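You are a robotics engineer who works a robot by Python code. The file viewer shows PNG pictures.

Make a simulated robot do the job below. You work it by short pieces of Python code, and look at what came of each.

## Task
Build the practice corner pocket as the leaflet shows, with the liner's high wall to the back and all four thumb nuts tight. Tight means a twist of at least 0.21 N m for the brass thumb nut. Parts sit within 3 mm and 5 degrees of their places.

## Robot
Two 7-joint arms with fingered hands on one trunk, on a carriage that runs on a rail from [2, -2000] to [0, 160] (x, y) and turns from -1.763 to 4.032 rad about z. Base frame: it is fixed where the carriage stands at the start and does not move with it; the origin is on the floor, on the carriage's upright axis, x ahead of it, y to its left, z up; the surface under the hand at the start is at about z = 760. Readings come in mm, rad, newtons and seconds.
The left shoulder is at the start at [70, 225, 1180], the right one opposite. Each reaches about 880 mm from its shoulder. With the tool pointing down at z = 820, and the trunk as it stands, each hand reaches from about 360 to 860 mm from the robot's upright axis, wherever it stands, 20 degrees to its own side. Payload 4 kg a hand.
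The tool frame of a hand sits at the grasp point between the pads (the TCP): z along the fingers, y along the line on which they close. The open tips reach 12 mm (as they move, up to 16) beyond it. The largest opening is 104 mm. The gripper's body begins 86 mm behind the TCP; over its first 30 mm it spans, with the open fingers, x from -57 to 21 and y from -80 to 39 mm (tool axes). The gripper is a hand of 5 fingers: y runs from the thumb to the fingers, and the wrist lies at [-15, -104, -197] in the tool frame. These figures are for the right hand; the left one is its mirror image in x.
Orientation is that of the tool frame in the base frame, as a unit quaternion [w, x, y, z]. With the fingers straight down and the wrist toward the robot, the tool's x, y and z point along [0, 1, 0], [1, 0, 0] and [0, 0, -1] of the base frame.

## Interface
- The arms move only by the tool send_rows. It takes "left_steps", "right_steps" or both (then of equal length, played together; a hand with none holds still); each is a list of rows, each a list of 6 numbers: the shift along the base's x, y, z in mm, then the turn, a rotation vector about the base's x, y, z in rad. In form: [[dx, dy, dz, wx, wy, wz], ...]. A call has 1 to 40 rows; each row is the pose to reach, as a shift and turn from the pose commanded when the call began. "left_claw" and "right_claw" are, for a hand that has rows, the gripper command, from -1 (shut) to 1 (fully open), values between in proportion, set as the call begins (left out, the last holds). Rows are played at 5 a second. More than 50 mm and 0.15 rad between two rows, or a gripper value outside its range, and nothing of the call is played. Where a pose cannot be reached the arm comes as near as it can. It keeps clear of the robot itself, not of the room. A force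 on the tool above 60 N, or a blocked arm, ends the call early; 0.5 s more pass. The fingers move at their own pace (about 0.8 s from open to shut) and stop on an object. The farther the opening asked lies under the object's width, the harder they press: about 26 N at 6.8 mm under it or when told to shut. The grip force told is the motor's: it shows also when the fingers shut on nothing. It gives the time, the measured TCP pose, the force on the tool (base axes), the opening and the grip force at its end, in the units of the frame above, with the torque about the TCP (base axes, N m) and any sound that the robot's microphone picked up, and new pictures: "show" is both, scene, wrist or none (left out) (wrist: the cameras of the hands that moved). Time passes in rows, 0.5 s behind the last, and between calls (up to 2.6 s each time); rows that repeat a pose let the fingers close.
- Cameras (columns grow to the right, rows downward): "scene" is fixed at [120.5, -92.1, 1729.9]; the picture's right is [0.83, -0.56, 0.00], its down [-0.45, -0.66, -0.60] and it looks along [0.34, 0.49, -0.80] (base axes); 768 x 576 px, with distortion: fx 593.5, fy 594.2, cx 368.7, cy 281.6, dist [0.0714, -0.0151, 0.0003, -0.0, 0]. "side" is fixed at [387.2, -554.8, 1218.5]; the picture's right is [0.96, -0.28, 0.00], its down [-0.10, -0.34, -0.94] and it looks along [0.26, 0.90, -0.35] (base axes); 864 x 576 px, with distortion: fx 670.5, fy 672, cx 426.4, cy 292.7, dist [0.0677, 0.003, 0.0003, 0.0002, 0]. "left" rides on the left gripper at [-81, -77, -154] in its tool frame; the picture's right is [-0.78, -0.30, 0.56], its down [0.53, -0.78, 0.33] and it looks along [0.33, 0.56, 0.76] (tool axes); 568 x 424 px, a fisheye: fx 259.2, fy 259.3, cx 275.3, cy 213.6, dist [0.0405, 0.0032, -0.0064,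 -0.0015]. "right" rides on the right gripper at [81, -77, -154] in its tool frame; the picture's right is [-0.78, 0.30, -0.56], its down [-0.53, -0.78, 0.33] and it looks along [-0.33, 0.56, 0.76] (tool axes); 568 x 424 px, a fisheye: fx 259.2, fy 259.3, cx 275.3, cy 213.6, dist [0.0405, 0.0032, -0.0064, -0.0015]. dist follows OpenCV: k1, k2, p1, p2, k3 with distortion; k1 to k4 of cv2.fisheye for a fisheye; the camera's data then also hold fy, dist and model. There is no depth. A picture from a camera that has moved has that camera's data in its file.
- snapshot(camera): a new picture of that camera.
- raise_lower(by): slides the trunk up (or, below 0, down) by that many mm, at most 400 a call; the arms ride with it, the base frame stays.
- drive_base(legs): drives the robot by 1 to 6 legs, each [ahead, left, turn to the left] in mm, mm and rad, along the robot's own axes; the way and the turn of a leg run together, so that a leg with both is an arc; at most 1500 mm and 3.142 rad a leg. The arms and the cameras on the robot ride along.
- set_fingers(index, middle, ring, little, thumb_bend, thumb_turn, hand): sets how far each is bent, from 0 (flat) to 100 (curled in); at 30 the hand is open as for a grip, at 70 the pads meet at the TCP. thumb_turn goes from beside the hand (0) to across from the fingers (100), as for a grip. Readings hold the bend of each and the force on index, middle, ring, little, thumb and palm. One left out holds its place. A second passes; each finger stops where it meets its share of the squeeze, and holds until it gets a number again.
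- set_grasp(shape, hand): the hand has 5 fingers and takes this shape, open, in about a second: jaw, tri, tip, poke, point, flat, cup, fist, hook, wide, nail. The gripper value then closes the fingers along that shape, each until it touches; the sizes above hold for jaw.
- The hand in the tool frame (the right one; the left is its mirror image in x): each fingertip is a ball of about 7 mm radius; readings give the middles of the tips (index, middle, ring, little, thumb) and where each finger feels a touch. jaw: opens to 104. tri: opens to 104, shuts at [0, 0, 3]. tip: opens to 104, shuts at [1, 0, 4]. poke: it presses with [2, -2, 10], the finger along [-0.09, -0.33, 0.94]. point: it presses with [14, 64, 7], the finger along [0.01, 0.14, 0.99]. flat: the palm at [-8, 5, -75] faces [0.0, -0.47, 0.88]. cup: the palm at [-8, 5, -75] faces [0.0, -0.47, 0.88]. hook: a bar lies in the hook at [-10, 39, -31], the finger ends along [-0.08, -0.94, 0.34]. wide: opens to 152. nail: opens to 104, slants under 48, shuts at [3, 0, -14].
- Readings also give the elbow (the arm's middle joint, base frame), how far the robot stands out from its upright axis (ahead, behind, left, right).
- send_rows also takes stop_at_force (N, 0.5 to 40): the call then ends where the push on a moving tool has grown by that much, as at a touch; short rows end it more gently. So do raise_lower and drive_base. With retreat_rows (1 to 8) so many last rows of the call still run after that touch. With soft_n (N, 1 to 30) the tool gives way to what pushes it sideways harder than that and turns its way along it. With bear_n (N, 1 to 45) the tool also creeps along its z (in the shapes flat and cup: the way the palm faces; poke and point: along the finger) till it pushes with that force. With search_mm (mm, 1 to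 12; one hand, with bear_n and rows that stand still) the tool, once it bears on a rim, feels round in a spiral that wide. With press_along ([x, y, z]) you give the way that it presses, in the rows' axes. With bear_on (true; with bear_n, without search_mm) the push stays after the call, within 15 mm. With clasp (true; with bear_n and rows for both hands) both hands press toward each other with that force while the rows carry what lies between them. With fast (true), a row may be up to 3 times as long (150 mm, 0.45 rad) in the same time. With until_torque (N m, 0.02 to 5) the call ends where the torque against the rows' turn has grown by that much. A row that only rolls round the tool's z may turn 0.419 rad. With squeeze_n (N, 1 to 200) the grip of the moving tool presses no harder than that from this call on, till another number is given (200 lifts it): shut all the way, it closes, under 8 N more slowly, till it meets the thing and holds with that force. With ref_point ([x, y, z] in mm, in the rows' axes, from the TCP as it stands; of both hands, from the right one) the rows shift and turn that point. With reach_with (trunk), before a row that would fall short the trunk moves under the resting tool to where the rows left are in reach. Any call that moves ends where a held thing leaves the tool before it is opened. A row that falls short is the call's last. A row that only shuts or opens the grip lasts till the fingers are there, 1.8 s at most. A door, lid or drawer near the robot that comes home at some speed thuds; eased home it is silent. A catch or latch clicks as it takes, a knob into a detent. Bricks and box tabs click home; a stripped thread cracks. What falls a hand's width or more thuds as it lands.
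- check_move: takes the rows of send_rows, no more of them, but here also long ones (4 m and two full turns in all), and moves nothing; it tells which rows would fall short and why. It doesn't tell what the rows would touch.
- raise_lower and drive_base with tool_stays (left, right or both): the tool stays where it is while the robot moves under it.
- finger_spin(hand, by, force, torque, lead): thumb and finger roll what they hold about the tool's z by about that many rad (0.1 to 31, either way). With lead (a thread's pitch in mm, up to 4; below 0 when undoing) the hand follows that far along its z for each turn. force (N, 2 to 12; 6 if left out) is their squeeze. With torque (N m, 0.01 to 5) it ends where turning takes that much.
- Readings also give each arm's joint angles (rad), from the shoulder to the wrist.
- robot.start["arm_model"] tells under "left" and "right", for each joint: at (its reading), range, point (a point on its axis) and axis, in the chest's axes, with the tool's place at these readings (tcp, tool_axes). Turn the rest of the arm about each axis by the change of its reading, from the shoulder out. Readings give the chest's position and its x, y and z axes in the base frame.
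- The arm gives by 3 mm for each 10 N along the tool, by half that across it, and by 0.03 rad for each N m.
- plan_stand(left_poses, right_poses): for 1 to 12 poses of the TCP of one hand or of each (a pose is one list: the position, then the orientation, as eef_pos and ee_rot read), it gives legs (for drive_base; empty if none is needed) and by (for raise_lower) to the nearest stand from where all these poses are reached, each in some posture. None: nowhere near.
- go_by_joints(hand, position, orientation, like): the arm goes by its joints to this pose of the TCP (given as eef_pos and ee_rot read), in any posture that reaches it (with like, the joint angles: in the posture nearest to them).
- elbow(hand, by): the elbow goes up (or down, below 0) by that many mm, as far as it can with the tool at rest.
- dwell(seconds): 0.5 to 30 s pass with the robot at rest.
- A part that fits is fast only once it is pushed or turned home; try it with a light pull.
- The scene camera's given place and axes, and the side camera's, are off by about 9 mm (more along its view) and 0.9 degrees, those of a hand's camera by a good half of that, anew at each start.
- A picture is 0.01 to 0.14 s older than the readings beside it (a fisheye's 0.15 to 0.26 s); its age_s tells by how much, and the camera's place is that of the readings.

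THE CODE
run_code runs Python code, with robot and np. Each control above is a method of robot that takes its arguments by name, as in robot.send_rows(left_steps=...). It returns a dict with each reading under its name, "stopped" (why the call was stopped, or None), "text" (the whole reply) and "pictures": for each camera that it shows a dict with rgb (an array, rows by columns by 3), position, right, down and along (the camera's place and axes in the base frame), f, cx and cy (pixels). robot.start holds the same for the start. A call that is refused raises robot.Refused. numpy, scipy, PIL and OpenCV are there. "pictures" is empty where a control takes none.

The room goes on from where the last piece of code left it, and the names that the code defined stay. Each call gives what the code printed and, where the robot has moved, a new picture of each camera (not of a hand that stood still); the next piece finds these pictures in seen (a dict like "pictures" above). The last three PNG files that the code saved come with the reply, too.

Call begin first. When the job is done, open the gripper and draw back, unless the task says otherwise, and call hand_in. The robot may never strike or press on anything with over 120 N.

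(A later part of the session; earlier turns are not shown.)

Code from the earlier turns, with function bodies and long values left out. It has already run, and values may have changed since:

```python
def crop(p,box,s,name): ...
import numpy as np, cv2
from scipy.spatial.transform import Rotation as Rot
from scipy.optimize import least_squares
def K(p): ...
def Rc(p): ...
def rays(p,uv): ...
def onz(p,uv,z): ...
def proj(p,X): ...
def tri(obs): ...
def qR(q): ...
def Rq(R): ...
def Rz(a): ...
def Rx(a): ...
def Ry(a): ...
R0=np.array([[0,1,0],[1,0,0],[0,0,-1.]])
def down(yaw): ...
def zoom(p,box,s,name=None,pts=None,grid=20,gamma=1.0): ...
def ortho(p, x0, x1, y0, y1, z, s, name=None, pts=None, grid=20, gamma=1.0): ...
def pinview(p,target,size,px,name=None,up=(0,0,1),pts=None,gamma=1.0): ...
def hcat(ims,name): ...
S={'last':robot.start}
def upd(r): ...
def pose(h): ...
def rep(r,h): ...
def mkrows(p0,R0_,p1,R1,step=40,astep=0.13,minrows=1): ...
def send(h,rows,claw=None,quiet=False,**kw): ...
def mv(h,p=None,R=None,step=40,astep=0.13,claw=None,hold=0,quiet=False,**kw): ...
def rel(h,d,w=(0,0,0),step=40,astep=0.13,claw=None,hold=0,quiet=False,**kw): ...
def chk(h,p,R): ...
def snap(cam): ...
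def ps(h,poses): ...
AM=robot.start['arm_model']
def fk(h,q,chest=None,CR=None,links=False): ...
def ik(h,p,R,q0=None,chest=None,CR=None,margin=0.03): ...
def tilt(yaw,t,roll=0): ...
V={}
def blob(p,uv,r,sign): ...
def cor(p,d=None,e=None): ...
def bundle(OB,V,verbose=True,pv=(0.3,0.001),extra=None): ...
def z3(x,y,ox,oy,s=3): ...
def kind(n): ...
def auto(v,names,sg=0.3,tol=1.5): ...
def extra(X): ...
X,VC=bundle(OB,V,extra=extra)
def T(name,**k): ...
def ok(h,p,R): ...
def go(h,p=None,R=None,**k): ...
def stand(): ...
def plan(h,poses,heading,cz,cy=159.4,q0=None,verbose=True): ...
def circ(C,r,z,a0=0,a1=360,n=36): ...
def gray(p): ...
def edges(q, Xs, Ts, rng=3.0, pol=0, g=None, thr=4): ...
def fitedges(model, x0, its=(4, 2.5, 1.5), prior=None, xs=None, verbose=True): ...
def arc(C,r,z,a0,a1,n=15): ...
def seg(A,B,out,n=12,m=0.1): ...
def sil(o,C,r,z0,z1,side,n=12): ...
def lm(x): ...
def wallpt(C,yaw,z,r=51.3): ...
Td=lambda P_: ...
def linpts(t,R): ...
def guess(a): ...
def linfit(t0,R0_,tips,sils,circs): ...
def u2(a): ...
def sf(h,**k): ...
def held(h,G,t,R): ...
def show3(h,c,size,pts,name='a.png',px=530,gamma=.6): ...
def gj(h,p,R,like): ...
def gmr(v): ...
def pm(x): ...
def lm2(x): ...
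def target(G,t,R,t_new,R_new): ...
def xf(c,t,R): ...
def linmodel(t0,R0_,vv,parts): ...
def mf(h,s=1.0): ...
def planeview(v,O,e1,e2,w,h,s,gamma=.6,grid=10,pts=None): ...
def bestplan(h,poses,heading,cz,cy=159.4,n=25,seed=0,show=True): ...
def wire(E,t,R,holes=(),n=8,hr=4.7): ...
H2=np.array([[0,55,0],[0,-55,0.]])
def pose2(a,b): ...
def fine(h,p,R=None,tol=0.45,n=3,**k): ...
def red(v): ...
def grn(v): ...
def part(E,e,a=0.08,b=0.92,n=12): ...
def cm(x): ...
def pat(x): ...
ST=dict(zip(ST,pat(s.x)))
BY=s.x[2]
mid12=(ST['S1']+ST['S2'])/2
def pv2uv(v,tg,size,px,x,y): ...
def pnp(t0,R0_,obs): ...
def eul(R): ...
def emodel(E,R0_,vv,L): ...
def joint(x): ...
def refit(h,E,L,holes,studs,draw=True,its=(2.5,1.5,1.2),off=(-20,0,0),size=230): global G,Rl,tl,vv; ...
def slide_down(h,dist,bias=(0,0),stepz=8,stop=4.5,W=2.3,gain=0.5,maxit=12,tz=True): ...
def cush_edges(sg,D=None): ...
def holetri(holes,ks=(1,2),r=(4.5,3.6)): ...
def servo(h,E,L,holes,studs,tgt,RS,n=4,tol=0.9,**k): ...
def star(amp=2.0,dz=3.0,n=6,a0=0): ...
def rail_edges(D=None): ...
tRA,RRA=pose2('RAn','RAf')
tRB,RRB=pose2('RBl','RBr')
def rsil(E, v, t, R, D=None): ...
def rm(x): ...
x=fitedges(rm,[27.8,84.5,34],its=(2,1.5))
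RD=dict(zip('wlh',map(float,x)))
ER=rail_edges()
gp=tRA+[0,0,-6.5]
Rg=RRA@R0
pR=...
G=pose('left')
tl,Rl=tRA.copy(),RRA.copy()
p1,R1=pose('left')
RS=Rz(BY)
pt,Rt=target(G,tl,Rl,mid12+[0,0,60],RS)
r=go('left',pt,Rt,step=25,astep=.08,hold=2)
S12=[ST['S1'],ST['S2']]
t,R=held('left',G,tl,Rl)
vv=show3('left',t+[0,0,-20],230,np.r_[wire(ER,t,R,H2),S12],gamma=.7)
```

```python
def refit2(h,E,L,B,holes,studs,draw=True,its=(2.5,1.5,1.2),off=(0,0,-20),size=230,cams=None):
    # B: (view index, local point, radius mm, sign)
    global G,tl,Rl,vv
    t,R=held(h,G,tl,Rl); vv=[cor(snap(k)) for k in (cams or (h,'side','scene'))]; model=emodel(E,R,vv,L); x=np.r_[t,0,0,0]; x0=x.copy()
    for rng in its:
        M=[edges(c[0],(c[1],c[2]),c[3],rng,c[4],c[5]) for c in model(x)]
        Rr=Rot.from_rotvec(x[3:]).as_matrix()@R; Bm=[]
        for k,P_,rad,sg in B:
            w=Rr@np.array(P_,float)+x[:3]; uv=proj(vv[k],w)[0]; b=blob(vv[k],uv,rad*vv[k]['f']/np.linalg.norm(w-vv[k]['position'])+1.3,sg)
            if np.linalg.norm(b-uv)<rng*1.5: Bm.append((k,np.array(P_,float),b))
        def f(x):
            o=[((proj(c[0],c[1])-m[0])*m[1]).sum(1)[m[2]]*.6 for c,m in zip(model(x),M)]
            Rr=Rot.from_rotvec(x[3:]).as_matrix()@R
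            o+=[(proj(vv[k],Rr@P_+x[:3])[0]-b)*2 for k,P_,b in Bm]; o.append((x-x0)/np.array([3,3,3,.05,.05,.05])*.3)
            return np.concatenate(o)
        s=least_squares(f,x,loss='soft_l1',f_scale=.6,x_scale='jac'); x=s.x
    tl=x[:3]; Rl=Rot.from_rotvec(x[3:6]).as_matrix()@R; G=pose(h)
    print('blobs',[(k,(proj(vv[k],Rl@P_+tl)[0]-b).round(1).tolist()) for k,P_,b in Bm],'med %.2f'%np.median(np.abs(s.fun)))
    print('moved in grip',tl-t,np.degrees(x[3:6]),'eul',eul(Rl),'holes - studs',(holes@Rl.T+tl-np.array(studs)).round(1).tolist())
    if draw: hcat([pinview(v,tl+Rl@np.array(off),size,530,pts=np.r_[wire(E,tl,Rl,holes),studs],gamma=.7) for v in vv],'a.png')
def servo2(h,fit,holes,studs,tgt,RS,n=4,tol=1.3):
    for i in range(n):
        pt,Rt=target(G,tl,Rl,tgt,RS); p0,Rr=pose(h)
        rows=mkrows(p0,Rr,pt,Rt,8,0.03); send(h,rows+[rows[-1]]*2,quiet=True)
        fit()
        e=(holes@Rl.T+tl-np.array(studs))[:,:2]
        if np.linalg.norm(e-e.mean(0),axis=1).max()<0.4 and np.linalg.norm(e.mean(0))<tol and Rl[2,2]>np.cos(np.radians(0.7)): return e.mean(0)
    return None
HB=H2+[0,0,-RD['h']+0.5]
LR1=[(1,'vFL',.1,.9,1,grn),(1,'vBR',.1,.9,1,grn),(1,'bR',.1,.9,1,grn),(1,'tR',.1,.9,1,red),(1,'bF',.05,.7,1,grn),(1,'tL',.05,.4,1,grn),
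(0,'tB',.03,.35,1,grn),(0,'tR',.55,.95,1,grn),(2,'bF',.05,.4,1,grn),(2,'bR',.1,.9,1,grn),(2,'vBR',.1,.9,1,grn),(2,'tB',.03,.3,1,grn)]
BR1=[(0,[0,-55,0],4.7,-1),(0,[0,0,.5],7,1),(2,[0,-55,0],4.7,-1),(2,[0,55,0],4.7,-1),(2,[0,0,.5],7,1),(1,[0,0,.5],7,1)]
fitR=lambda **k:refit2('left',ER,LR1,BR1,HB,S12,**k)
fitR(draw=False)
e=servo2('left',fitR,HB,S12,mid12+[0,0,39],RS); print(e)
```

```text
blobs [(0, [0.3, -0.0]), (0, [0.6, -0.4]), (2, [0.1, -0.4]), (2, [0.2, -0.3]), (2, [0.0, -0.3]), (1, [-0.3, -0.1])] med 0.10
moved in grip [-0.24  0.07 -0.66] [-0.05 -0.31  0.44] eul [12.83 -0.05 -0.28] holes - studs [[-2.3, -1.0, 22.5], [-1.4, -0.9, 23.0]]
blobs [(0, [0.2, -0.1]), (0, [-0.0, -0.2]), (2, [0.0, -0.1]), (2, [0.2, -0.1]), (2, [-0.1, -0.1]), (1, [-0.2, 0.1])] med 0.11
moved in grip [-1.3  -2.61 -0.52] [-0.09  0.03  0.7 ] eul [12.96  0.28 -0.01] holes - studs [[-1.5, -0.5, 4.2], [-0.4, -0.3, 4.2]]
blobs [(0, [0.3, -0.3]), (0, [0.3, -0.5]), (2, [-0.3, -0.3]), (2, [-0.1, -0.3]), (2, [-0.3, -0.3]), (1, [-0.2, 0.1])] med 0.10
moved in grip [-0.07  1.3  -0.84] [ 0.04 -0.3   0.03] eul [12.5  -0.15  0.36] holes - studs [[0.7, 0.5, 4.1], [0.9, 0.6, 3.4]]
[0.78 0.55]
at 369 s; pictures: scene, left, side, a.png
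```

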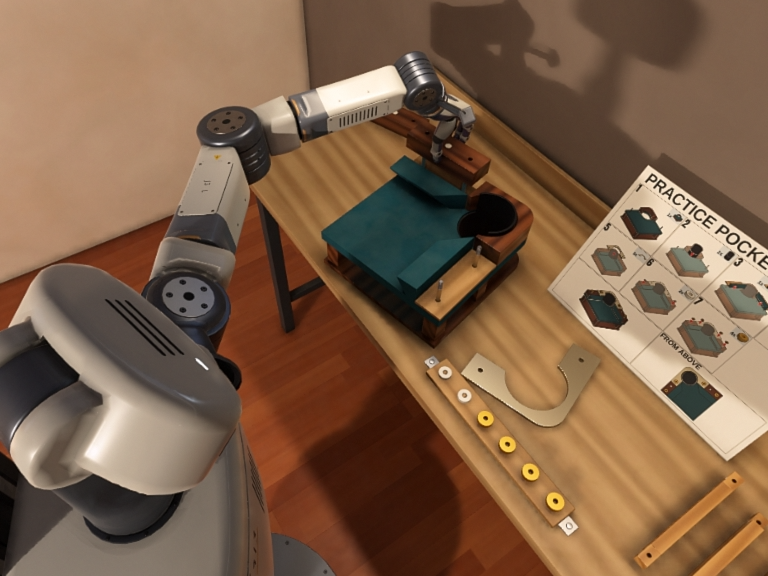

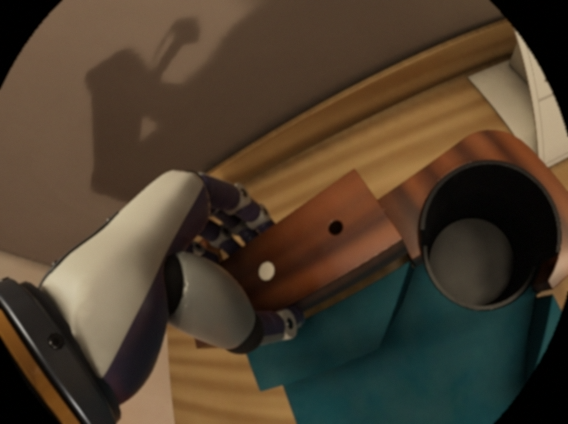

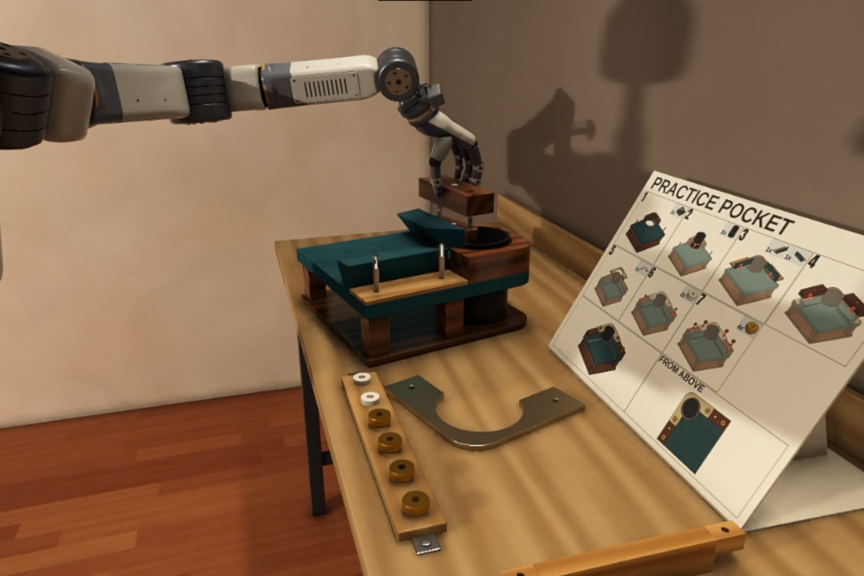

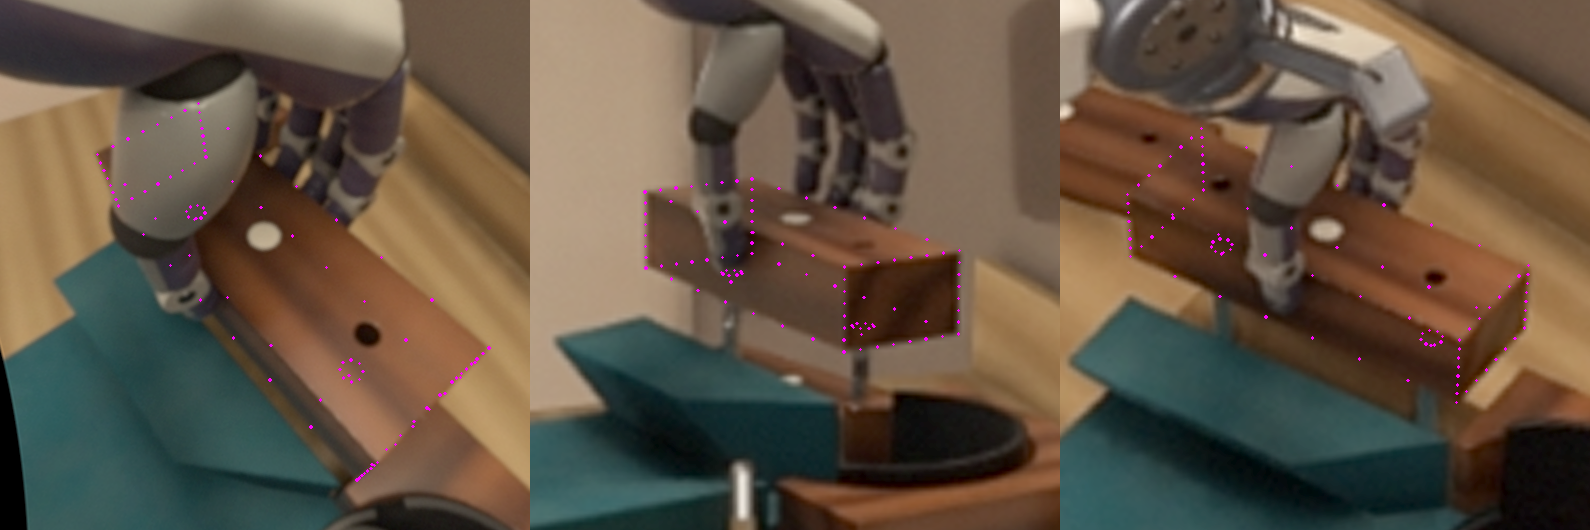

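```python
e2=e-[0,0.3]
r=send('left',[[-e2[0],-e2[1],-z,0,0,0] for z in np.arange(0,15,1.0)],stop_at_force=2.5); mf('left'); fitR()
```

```text
t=372.8 left p=[774.3 574.2 939.4] yaw,ry,rx=[11.12  0.29  0.35] F=[-0.6 -0.1 -2.1] T=[0.02 0.01 0.  ] w=48.7 g=16.0 ff=[8.7, 5.1, 1.9, 0.2, 15.7, 0.0] stop=None
   > left joints allow a turn about the tool's z of: [1.047, -1.745]
  mean F [0.32, -0.08, -2.54] T [-0.01, 0.02, 0.0] p [774.2, 574.2, 939.4]
blobs [(0, [0.0, 0.1]), (0, [-0.4, -0.0]), (2, [0.1, -0.1]), (2, [0.2, -0.1]), (2, [0.1, -0.0]), (1, [-0.1, 0.1])] med 0.12
moved in grip [-0.33  0.15  0.32] [-0.22  0.88 -0.22] eul [12.28  0.75  0.33] holes - studs [[-0.2, -0.8, -9.4], [-0.4, -0.9, -10.0]]
at 374 s; pictures: scene, left, side, a.png
```

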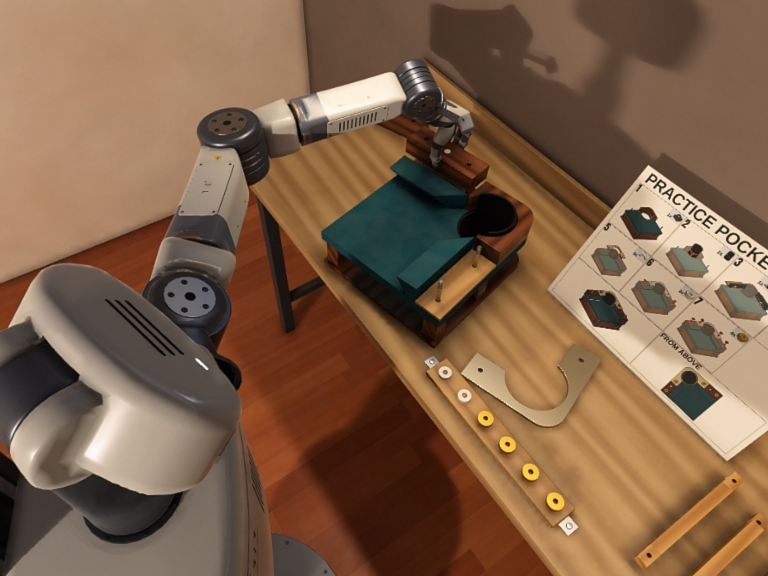

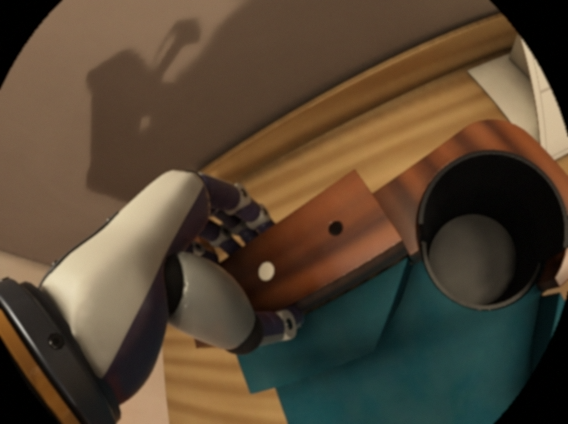

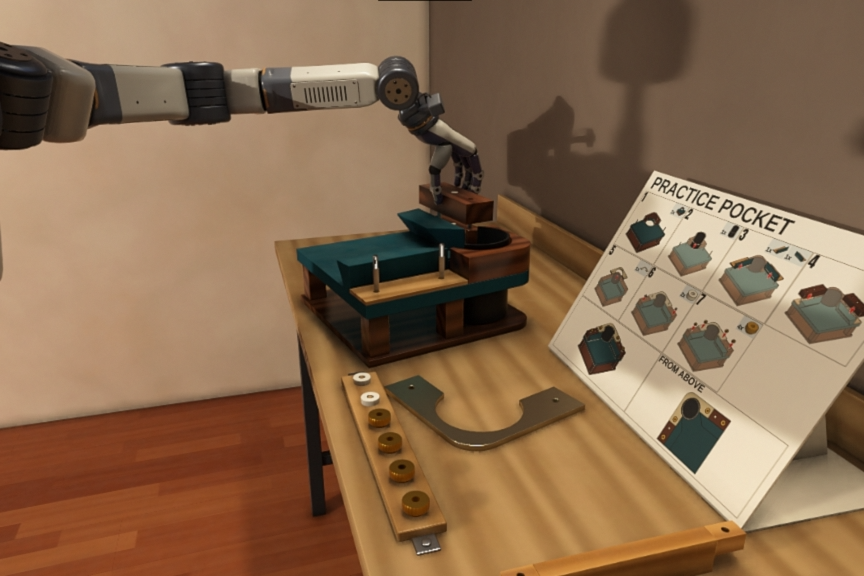

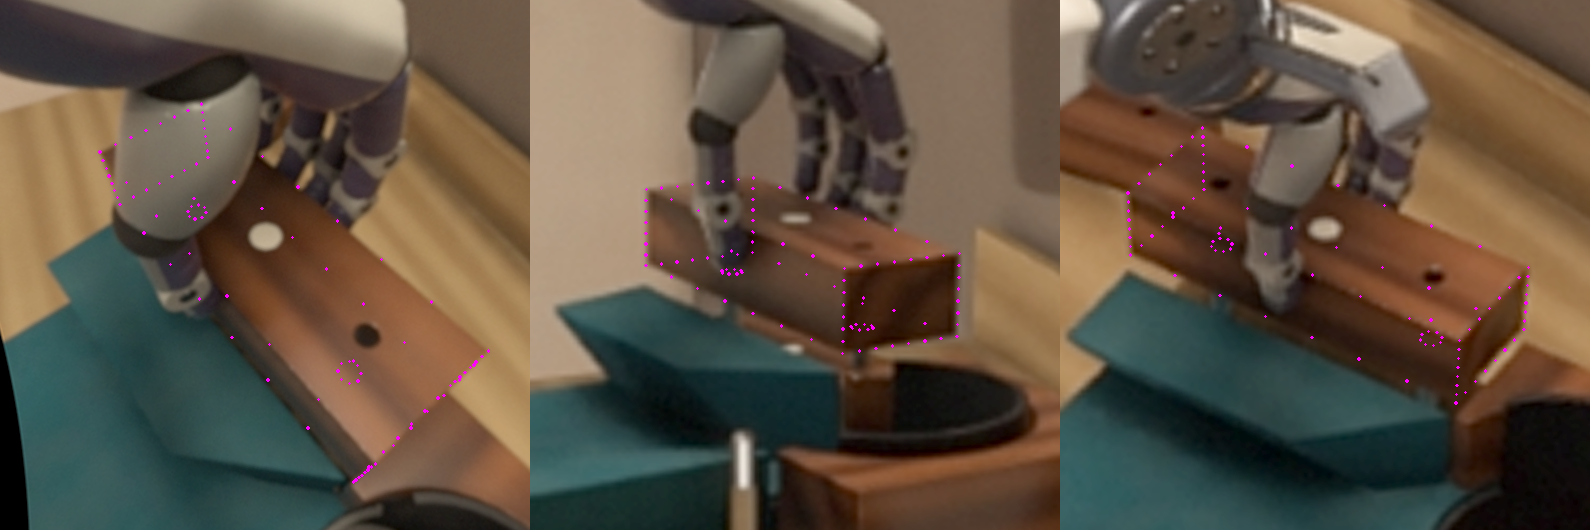

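```python
import inspect
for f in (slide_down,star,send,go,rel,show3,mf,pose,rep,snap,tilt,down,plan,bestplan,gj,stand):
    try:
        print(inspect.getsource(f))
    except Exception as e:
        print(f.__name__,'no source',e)
print(pose('left'))
```

```text
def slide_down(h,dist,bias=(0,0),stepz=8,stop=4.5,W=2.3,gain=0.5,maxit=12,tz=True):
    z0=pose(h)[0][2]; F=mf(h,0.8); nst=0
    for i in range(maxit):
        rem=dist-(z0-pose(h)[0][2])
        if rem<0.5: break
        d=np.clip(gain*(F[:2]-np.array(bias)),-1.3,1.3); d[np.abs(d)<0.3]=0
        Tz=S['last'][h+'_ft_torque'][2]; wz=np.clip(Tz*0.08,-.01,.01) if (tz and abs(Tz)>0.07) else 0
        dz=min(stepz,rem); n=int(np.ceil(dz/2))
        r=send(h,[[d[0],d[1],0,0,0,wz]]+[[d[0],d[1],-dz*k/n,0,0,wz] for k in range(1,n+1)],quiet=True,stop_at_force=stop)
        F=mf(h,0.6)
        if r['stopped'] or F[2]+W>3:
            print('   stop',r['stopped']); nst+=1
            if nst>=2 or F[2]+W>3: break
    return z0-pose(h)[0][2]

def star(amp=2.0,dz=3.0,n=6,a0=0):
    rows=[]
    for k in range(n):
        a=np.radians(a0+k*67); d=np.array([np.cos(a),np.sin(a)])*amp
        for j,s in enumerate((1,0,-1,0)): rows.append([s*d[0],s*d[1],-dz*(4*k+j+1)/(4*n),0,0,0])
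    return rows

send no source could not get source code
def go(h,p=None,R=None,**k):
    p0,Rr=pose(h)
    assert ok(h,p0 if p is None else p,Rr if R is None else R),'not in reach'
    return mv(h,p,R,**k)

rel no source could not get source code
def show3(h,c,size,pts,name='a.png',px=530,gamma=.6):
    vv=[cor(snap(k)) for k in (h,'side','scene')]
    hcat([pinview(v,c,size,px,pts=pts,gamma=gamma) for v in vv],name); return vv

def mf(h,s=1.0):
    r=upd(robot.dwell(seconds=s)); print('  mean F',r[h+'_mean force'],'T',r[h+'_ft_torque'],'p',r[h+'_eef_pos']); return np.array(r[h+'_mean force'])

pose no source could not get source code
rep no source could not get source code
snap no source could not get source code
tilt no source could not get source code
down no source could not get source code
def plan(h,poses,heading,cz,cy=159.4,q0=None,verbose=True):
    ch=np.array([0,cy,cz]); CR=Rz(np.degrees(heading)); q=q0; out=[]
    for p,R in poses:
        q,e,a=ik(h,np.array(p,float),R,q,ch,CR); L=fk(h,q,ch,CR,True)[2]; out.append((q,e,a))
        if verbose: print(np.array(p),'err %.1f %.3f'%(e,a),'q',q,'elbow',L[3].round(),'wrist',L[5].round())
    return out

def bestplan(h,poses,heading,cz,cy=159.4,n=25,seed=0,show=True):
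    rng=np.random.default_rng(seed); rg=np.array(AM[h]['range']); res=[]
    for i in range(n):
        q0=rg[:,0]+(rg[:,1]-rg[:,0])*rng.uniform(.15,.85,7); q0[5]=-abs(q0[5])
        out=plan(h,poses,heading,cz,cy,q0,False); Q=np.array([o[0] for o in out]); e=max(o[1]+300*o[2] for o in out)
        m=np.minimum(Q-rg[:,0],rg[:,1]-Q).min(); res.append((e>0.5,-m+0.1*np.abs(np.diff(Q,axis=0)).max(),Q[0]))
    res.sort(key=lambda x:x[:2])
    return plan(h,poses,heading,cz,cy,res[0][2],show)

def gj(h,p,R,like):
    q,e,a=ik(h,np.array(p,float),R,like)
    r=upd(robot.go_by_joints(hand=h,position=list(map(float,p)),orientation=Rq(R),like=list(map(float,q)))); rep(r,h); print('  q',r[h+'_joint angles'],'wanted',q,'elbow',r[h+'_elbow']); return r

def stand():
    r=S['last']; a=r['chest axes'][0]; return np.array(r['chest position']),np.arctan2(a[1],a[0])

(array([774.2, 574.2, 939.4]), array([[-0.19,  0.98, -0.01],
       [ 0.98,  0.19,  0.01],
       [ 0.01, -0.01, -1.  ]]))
at 374 s; pictures: none, as the robot has not moved
```

```python
d=slide_down('left',14,bias=(0,0),stepz=7,W=2.4)
print(d,pose('left')[0])
vv=show3('left',np.r_[mid12[:2],915],190,None)
```

```text
mean F [-0.13, 0.24, -2.22] T [-0.03, -0.01, -0.02] p [774.2, 574.2, 939.5]
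  mean F [0.04, -0.14, -2.15] T [0.0, 0.01, 0.0] p [774.0, 575.0, 930.7]
  mean F [0.9, 2.29, 1.12] T [-0.05, -0.06, 0.02] p [773.7, 575.2, 928.7]
   stop None
10.699999999999932 [773.7 575.2 928.7]
at 378 s; pictures: scene, left, side, a.png
```

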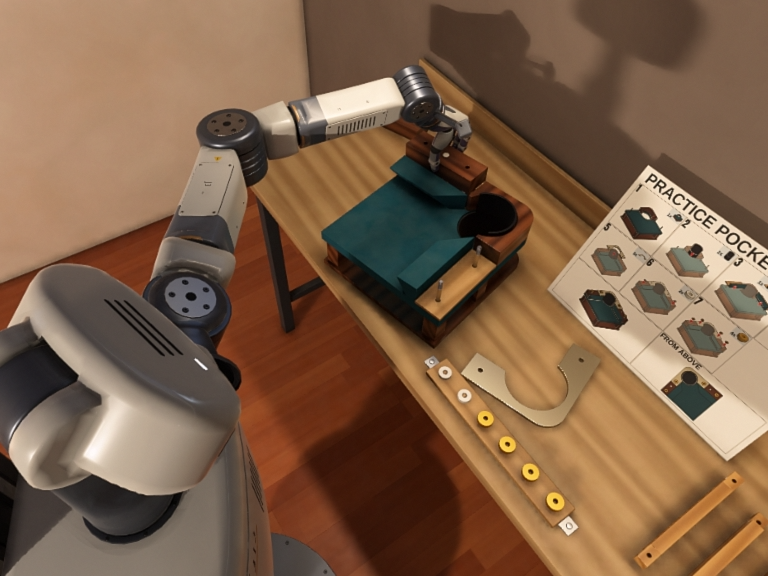

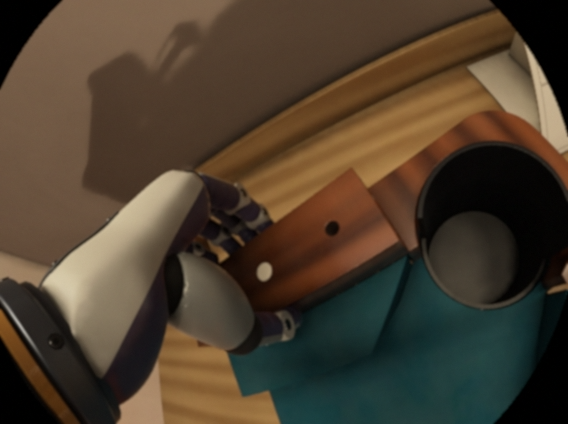

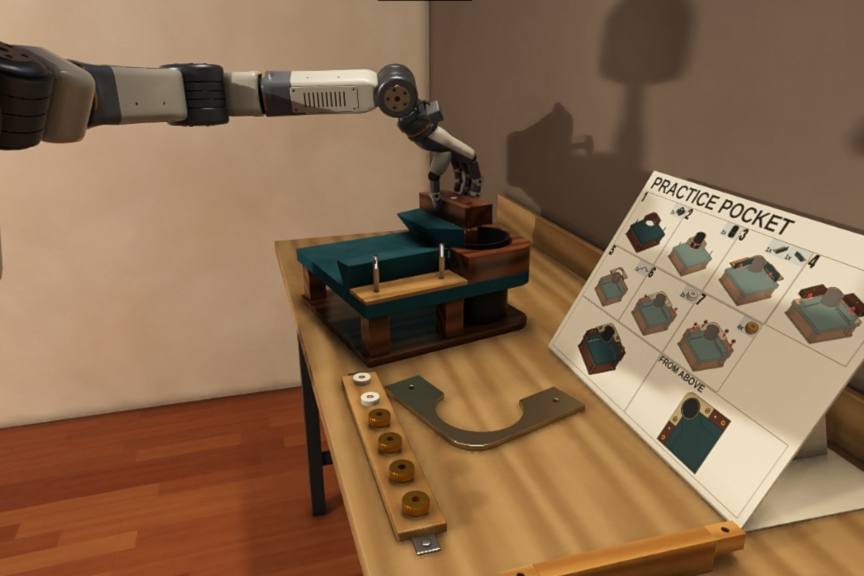

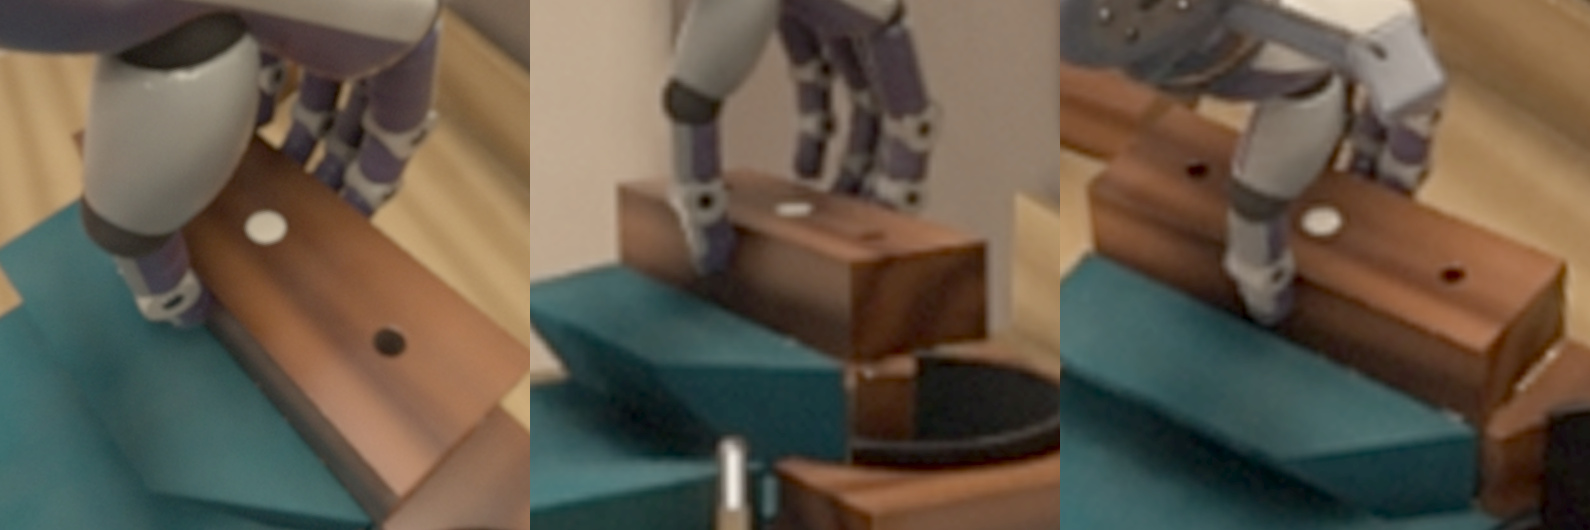

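```python
d=slide_down('left',6,bias=(0,0),stepz=3,W=2.4)
print(d,pose('left')[0])
```

```text
mean F [0.97, 2.33, 1.04] T [-0.03, -0.07, 0.03] p [773.7, 575.2, 928.7]
  mean F [-0.12, 0.39, -2.72] T [-0.03, -0.01, -0.01] p [774.8, 575.7, 925.0]
  mean F [-0.24, 0.06, -2.12] T [-0.02, 0.01, 0.0] p [772.5, 576.8, 923.3]
  mean F [0.03, 0.5, -2.28] T [-0.02, -0.01, 0.03] p [772.9, 577.0, 923.3]
  mean F [-0.25, 0.19, -2.65] T [-0.01, 0.03, -0.01] p [773.9, 575.8, 920.4]
8.300000000000068 [773.9 575.8 920.4]
at 386 s; pictures: scene, left, side
```

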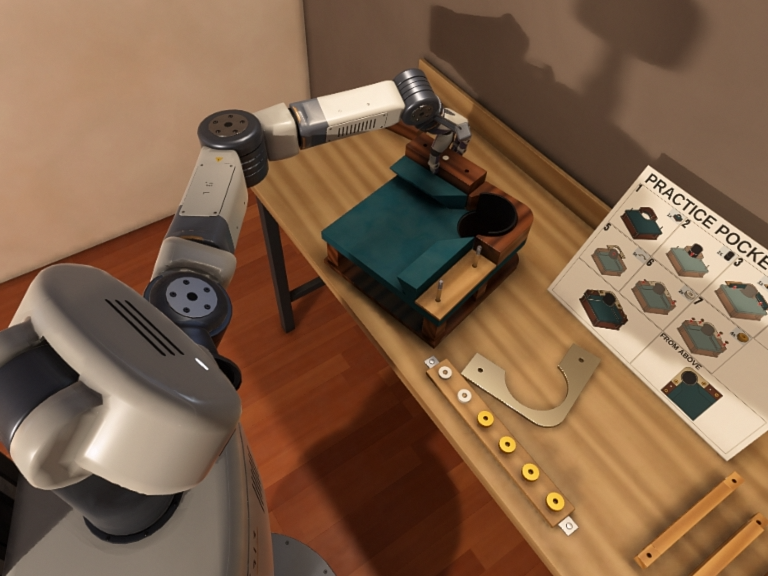

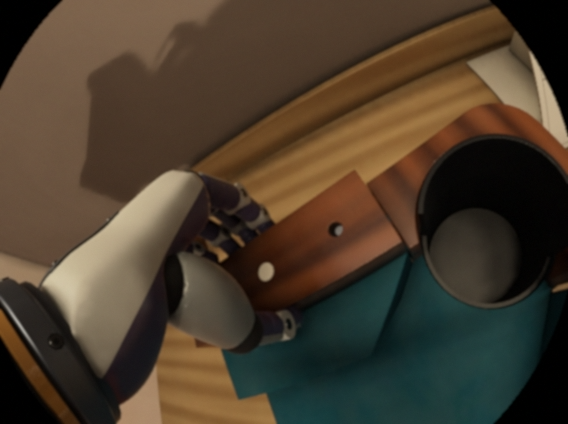

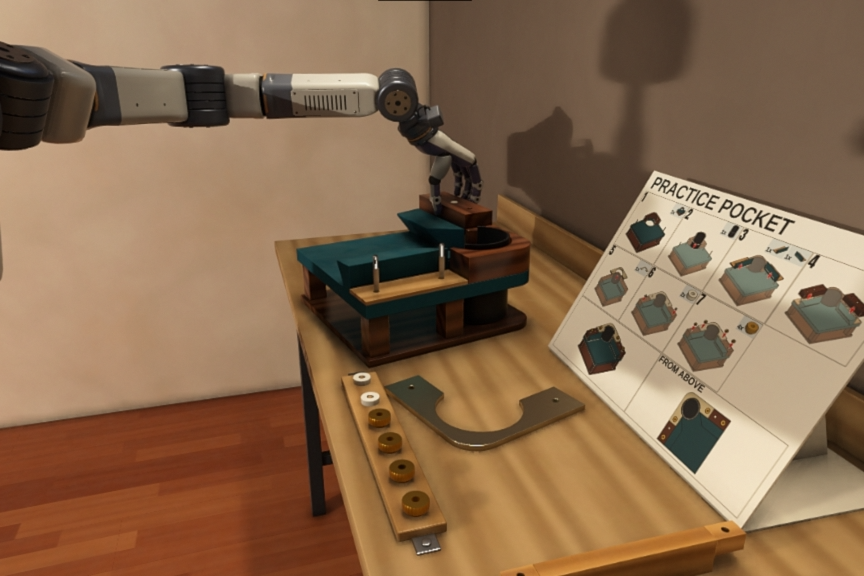

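```python
d=slide_down('left',9,bias=(0,0),stepz=5,W=2.4)
print(d,pose('left')[0])
print(S['last']['text'])
vv=show3('left',np.r_[mid12[:2],905],190,None)
```

```text
mean F [-0.05, -0.07, -2.14] T [-0.04, 0.02, 0.01] p [773.9, 575.9, 920.4]
  mean F [-0.2, -0.25, -2.67] T [0.01, 0.02, 0.02] p [773.8, 575.5, 916.9]
  mean F [1.56, 0.04, 1.71] T [-0.02, 0.11, 0.06] p [773.3, 575.7, 913.6]
   stop None
6.7999999999999545 [773.3 575.7 913.6]
time: 390.4
left_eef_pos: [773.3, 575.7, 913.6]
left_ee_rot: [-0.002, 0.637, 0.771, -0.001]
left_force: [1.0, 0.2, 0.9]
left_mean force: [1.56, 0.04, 1.71]
left_ft_torque: [-0.02, 0.11, 0.06]
left_grip_width: 48.8
left_gripper_force: 16.3
left_shape: jaw
left_bend: [50.0, 51.0, 51.0, 55.0, 54.0, 100.0]
left_finger forces: [9.4, 5.4, 2.0, 0.1, 20.7, 0.0]
left_fingertips: [[-5.9, 32.2, 3.4], [11.0, 32.5, 4.8], [27.6, 31.7, -0.4], [43.1, 28.8, -12.1], [-0.8, -33.0, 2.9]]
left_touch: [[-6.3, 28.3, 4.1], [10.2, 27.7, 3.6], [26.7, 26.9, 0.6], -, [-1.3, -29.5, 5.4]]
left_joint angles: [1.114, 1.37, -1.108, 1.194, 1.204, -0.963, 0.476]
left_elbow: [350.6, 615.6, 1120.1]
right_eef_pos: [247.3, -267.5, 1117.8]
right_ee_rot: [0.0, 0.913, 0.409, 0.002]
right_force: [-0.3, 0.5, 0.4]
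right_mean force: [0.17, -0.21, 0.2]
right_ft_torque: [0.02, -0.03, 0.0]
right_grip_width: 52.4
right_gripper_force: 0.0
right_shape: jaw
right_bend: [50.0, 50.0, 50.0, 50.0, 51.0, 100.0]
right_finger forces: [0.0, 0.0, 0.0, 0.0, 0.0, 0.1]
right_fingertips: [[6.0, 33.2, 4.1], [-11.5, 32.7, 4.3], [-26.8, 33.8, 0.0], [-42.8, 35.4, -12.4], [-0.4, -33.9, 3.0]]
right_joint angles: [2.255, 1.33, -1.611, 2.395, 1.501, -1.747, 1.33]
right_elbow: [-77.5, -404.7, 1211.6]
trunk travel left (down, up): [-642.0, 298.0]
robot x, y, heading: [4.8, 157.3, -0.395]
stands out: [1029.0, 228.0, 752.0, 2246.0]
chest position: [0.5, 158.5, 1148.2]
chest axes: [[0.9239, -0.3825, 0.0], [0.3825, 0.9239, 0.0002], [0.0, -0.0002, 1.0]]
at 390 s; pictures: scene, left, side, a.png
```

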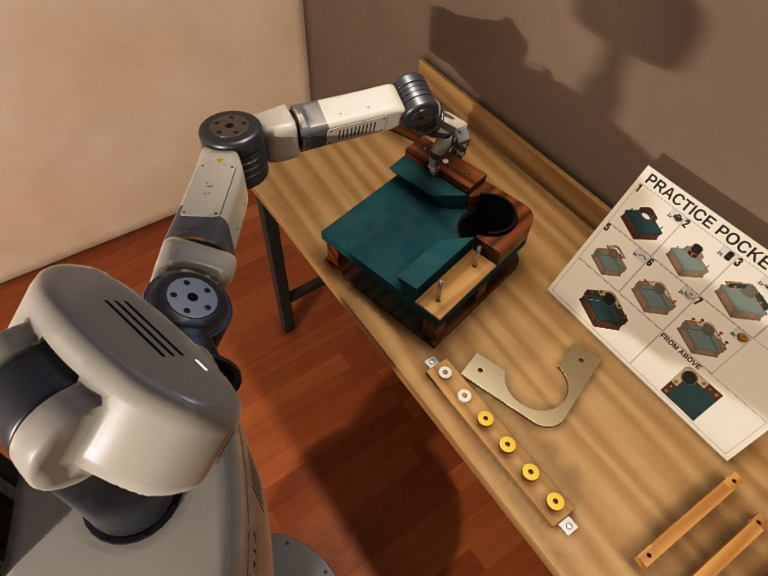

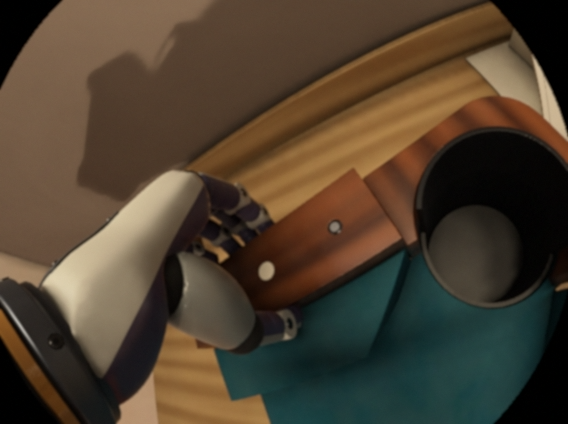

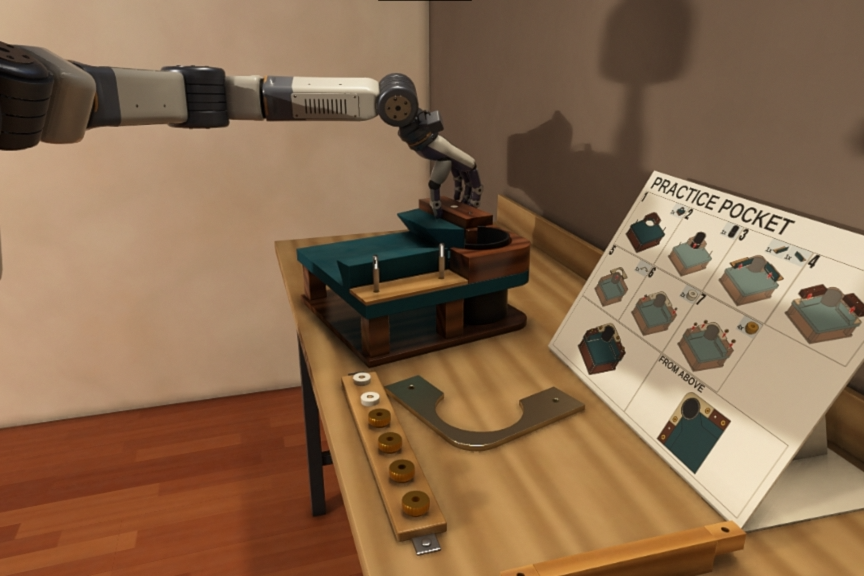

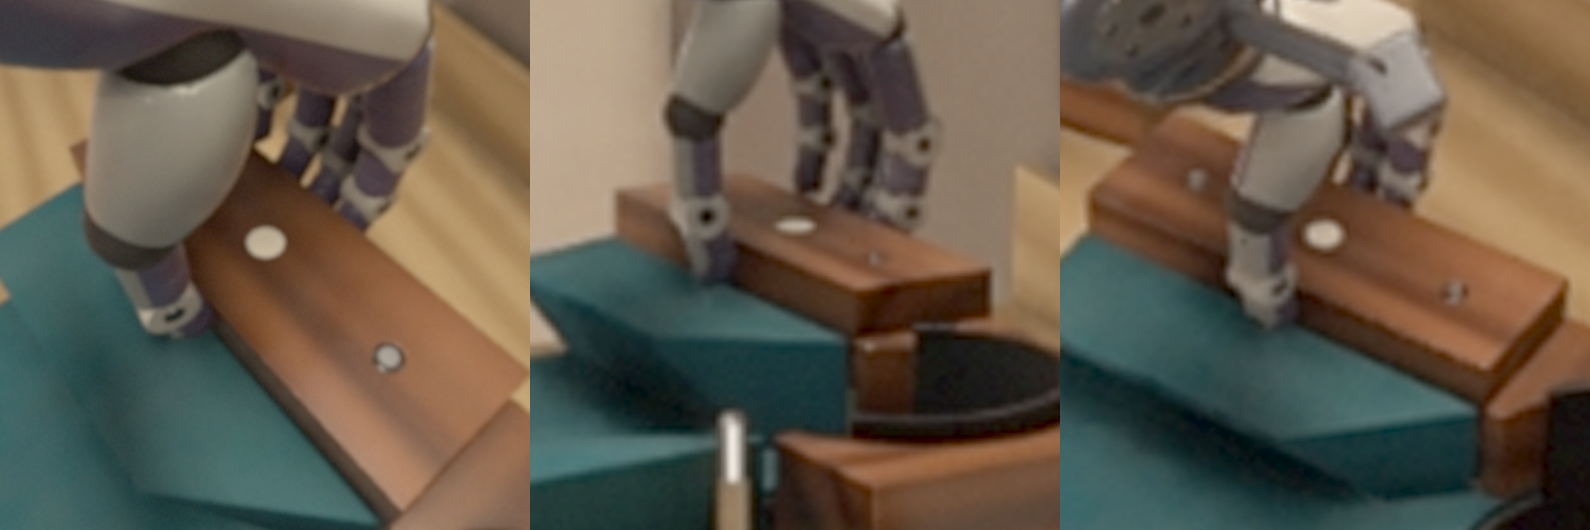

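```python
r=send('left',[[0,0,1.5,0,0,0]]*3,claw=-0.6,squeeze_n=4); print(r['text'].split('left_finger forces')[1][:50], r.get('sound'))
r=send('left',[[0,0,0,0,0,0]]*4,claw=-0.6,squeeze_n=1.5); print(r['text'].split('left_finger forces')[1][:50], r.get('sound'))
r=send('left',[[0,0,0,0,0,0]]*4,claw=0.3); print([k for k in r if 'ound' in k])
r=rel('left',[0,0,50],hold=2)
vv=show3('left',np.r_[mid12[:2],900],190,None)
```

```text
t=392.1 left p=[773.6 575.5 913.9] yaw,ry,rx=[10.96  0.07  0.09] F=[ 1.1  1.1 -0.5] T=[0.   0.04 0.04] w=51.7 g=4.3 ff=[2.6, 1.8, 0.8, 0.0, 6.4, 0.0] stop=None
   > left joints allow a turn about the tool's z of: [1.047, -1.745]
: [2.6, 1.8, 0.8, 0.0, 6.4, 0.0]
left_fingertips:  None
t=392.9 left p=[773.2 575.3 913.9] yaw,ry,rx=[10.87  0.23  0.1 ] F=[1.3 1.6 0.7] T=[-0.02  0.12 -0.04] w=52.9 g=2.0 ff=[1.9, 1.3, 0.5, 0.0, 6.0, 0.0] stop=None
   > left joints allow a turn about the tool's z of: [1.047, -1.745]
: [1.9, 1.3, 0.5, 0.0, 6.0, 0.0]
left_fingertips:  None
t=394.5 left p=[772.9 575.5 912.4] yaw,ry,rx=[10.87  0.07  0.09] F=[-0.1  0.3  0.1] T=[-0.02  0.   -0.01] w=70.8 g=0.0 ff=[0.0, 0.0, 0.1, 0.1, 0.1, 0.1] stop=None
   > left joints allow a turn about the tool's z of: [1.047, -1.745]
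[]
t=395.6 left p=[772.6 576.6 961.8] yaw,ry,rx=[10.87  0.07  0.09] F=[ 0.2  0.  -0.2] T=[0.   0.03 0.05] w=70.8 g=0.0 ff=[0.0, 0.1, 0.1, 0.0, 0.1, 0.0] stop=None
   > left joints allow a turn about the tool's z of: [1.047, -1.745]
at 396 s; pictures: scene, left, side, a.png
```

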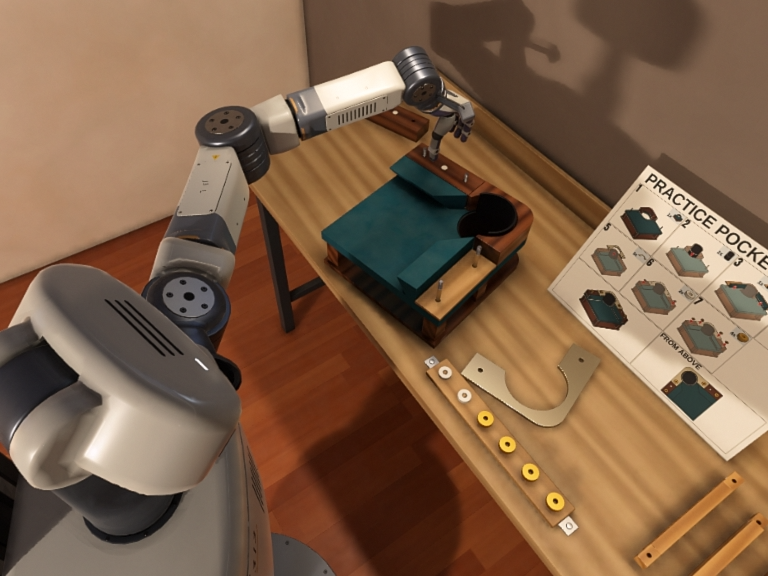

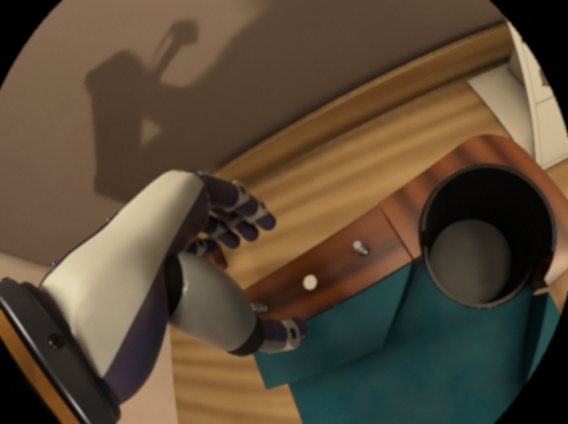

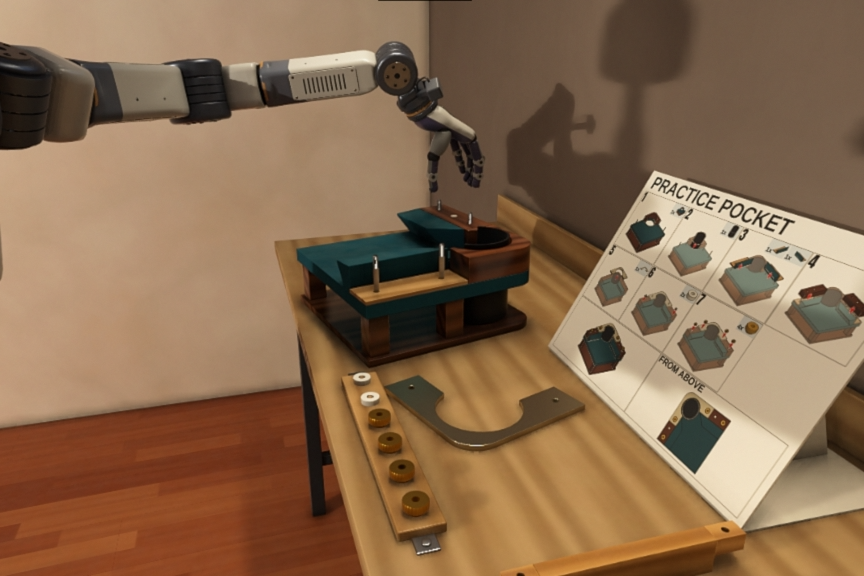

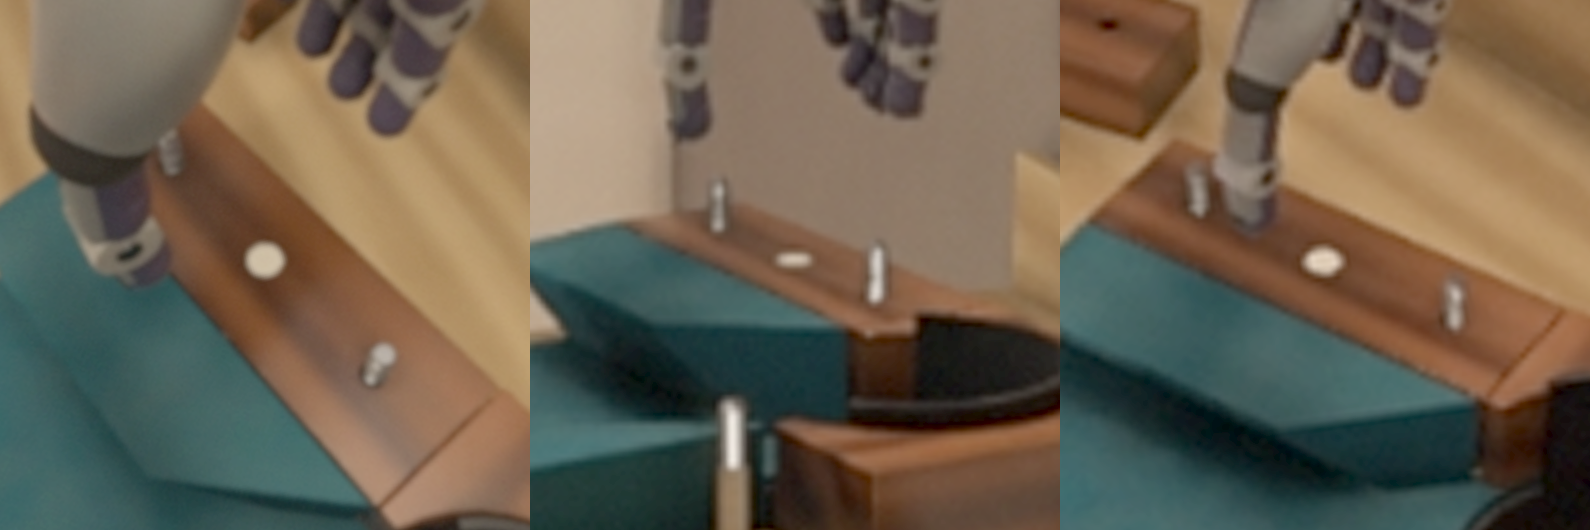

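```python
TIP=np.array([-14,64,7.]); CAMO=np.array([-81,-77,-154.])
print(tRB,eul(RRB) if False else RRB.round(2))
print(stand(), S['last']['left_joint angles'], AM['left']['range'])
def tp(tip,R): return (np.array(tip,float)-R@TIP,R)
for cz in (1000,1030,1060):
  for t in (15,25,35):
    R=tilt(40,t); P=[tp([862,884,840],R),tp([862,884,795.5],R)]
    o=bestplan('left',P,-0.57,cz,n=6,show=False)
    print(cz,t,[('%.1f %.3f'%(a[1],a[2])) for a in o],o[1][0].round(2),'cam',(P[1][0]+R@CAMO).round())
ch=np.array([0,159.4,1000]); print(fk('left',o[1][0],ch,Rz(np.degrees(-.57)),True)[2].round())
```

```text
[876.95 889.33 795.47] [[ 0.94 -0.35  0.  ]
 [ 0.35  0.94  0.  ]
 [ 0.    0.    1.  ]]
(array([   0.5,  158.7, 1148.2]), np.float64(-0.3924835202420615)) [1.19, 1.377, -1.052, 1.21, 1.189, -1.087, 0.442] [[-1.15192, 2.96706], [-0.40143, 2.56563], [-2.56563, 2.56563], [0.03491, 2.51327], [-2.86234, 2.86234], [-2.00713, 2.00713], [-3.00197, 3.00197]]
1000 15 ['11.2 0.020', '13.0 0.022'] [ 1.24  1.24  1.45  0.12 -0.99 -0.59 -0.17] cam [769. 718. 915.]
1000 25 ['0.0 0.000', '0.0 0.000'] [ 0.57  1.26  0.37  0.3   0.51 -0.48  0.09] cam [755. 707. 882.]
1000 35 ['0.0 0.000', '0.0 0.000'] [ 0.79  1.01  1.45  0.49 -0.1  -0.36 -0.62] cam [746. 699. 847.]
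1030 15 ['12.2 0.021', '15.7 0.025'] [ 1.1   1.22  1.5   0.12 -0.9  -0.55 -0.18] cam [769. 718. 915.]
1030 25 ['0.0 0.000', '1.8 0.002'] [ 0.76  1.24  0.34  0.12  0.48 -0.36 -0.05] cam [755. 707. 882.]
1030 35 ['0.0 0.000', '0.0 0.000'] [ 0.67  1.05  1.35  0.35  0.04 -0.26 -0.54] cam [746. 699. 847.]
1060 15 ['14.3 0.023', '19.5 0.029'] [ 0.95  1.2   1.39  0.12 -0.65 -0.51 -0.17] cam [769. 718. 915.]
1060 25 ['0.0 0.000', '7.5 0.008'] [ 0.68  1.2   0.49  0.12  0.42 -0.31 -0.07] cam [755. 707. 882.]
1060 35 ['0.0 0.000', '3.7 0.002'] [ 0.6   1.23 -0.93  0.12  0.21 -0.02  1.64] cam [746. 699. 847.]
[[ 143.  252. 1000.]
 [ 180.  311. 1000.]
 [ 248.  382.  972.]
 [ 420.  532.  901.]
 [ 485.  609.  874.]
 [ 645.  740.  807.]
 [ 685.  773.  790.]]
at 396 s; pictures: none, as the robot has not moved
```

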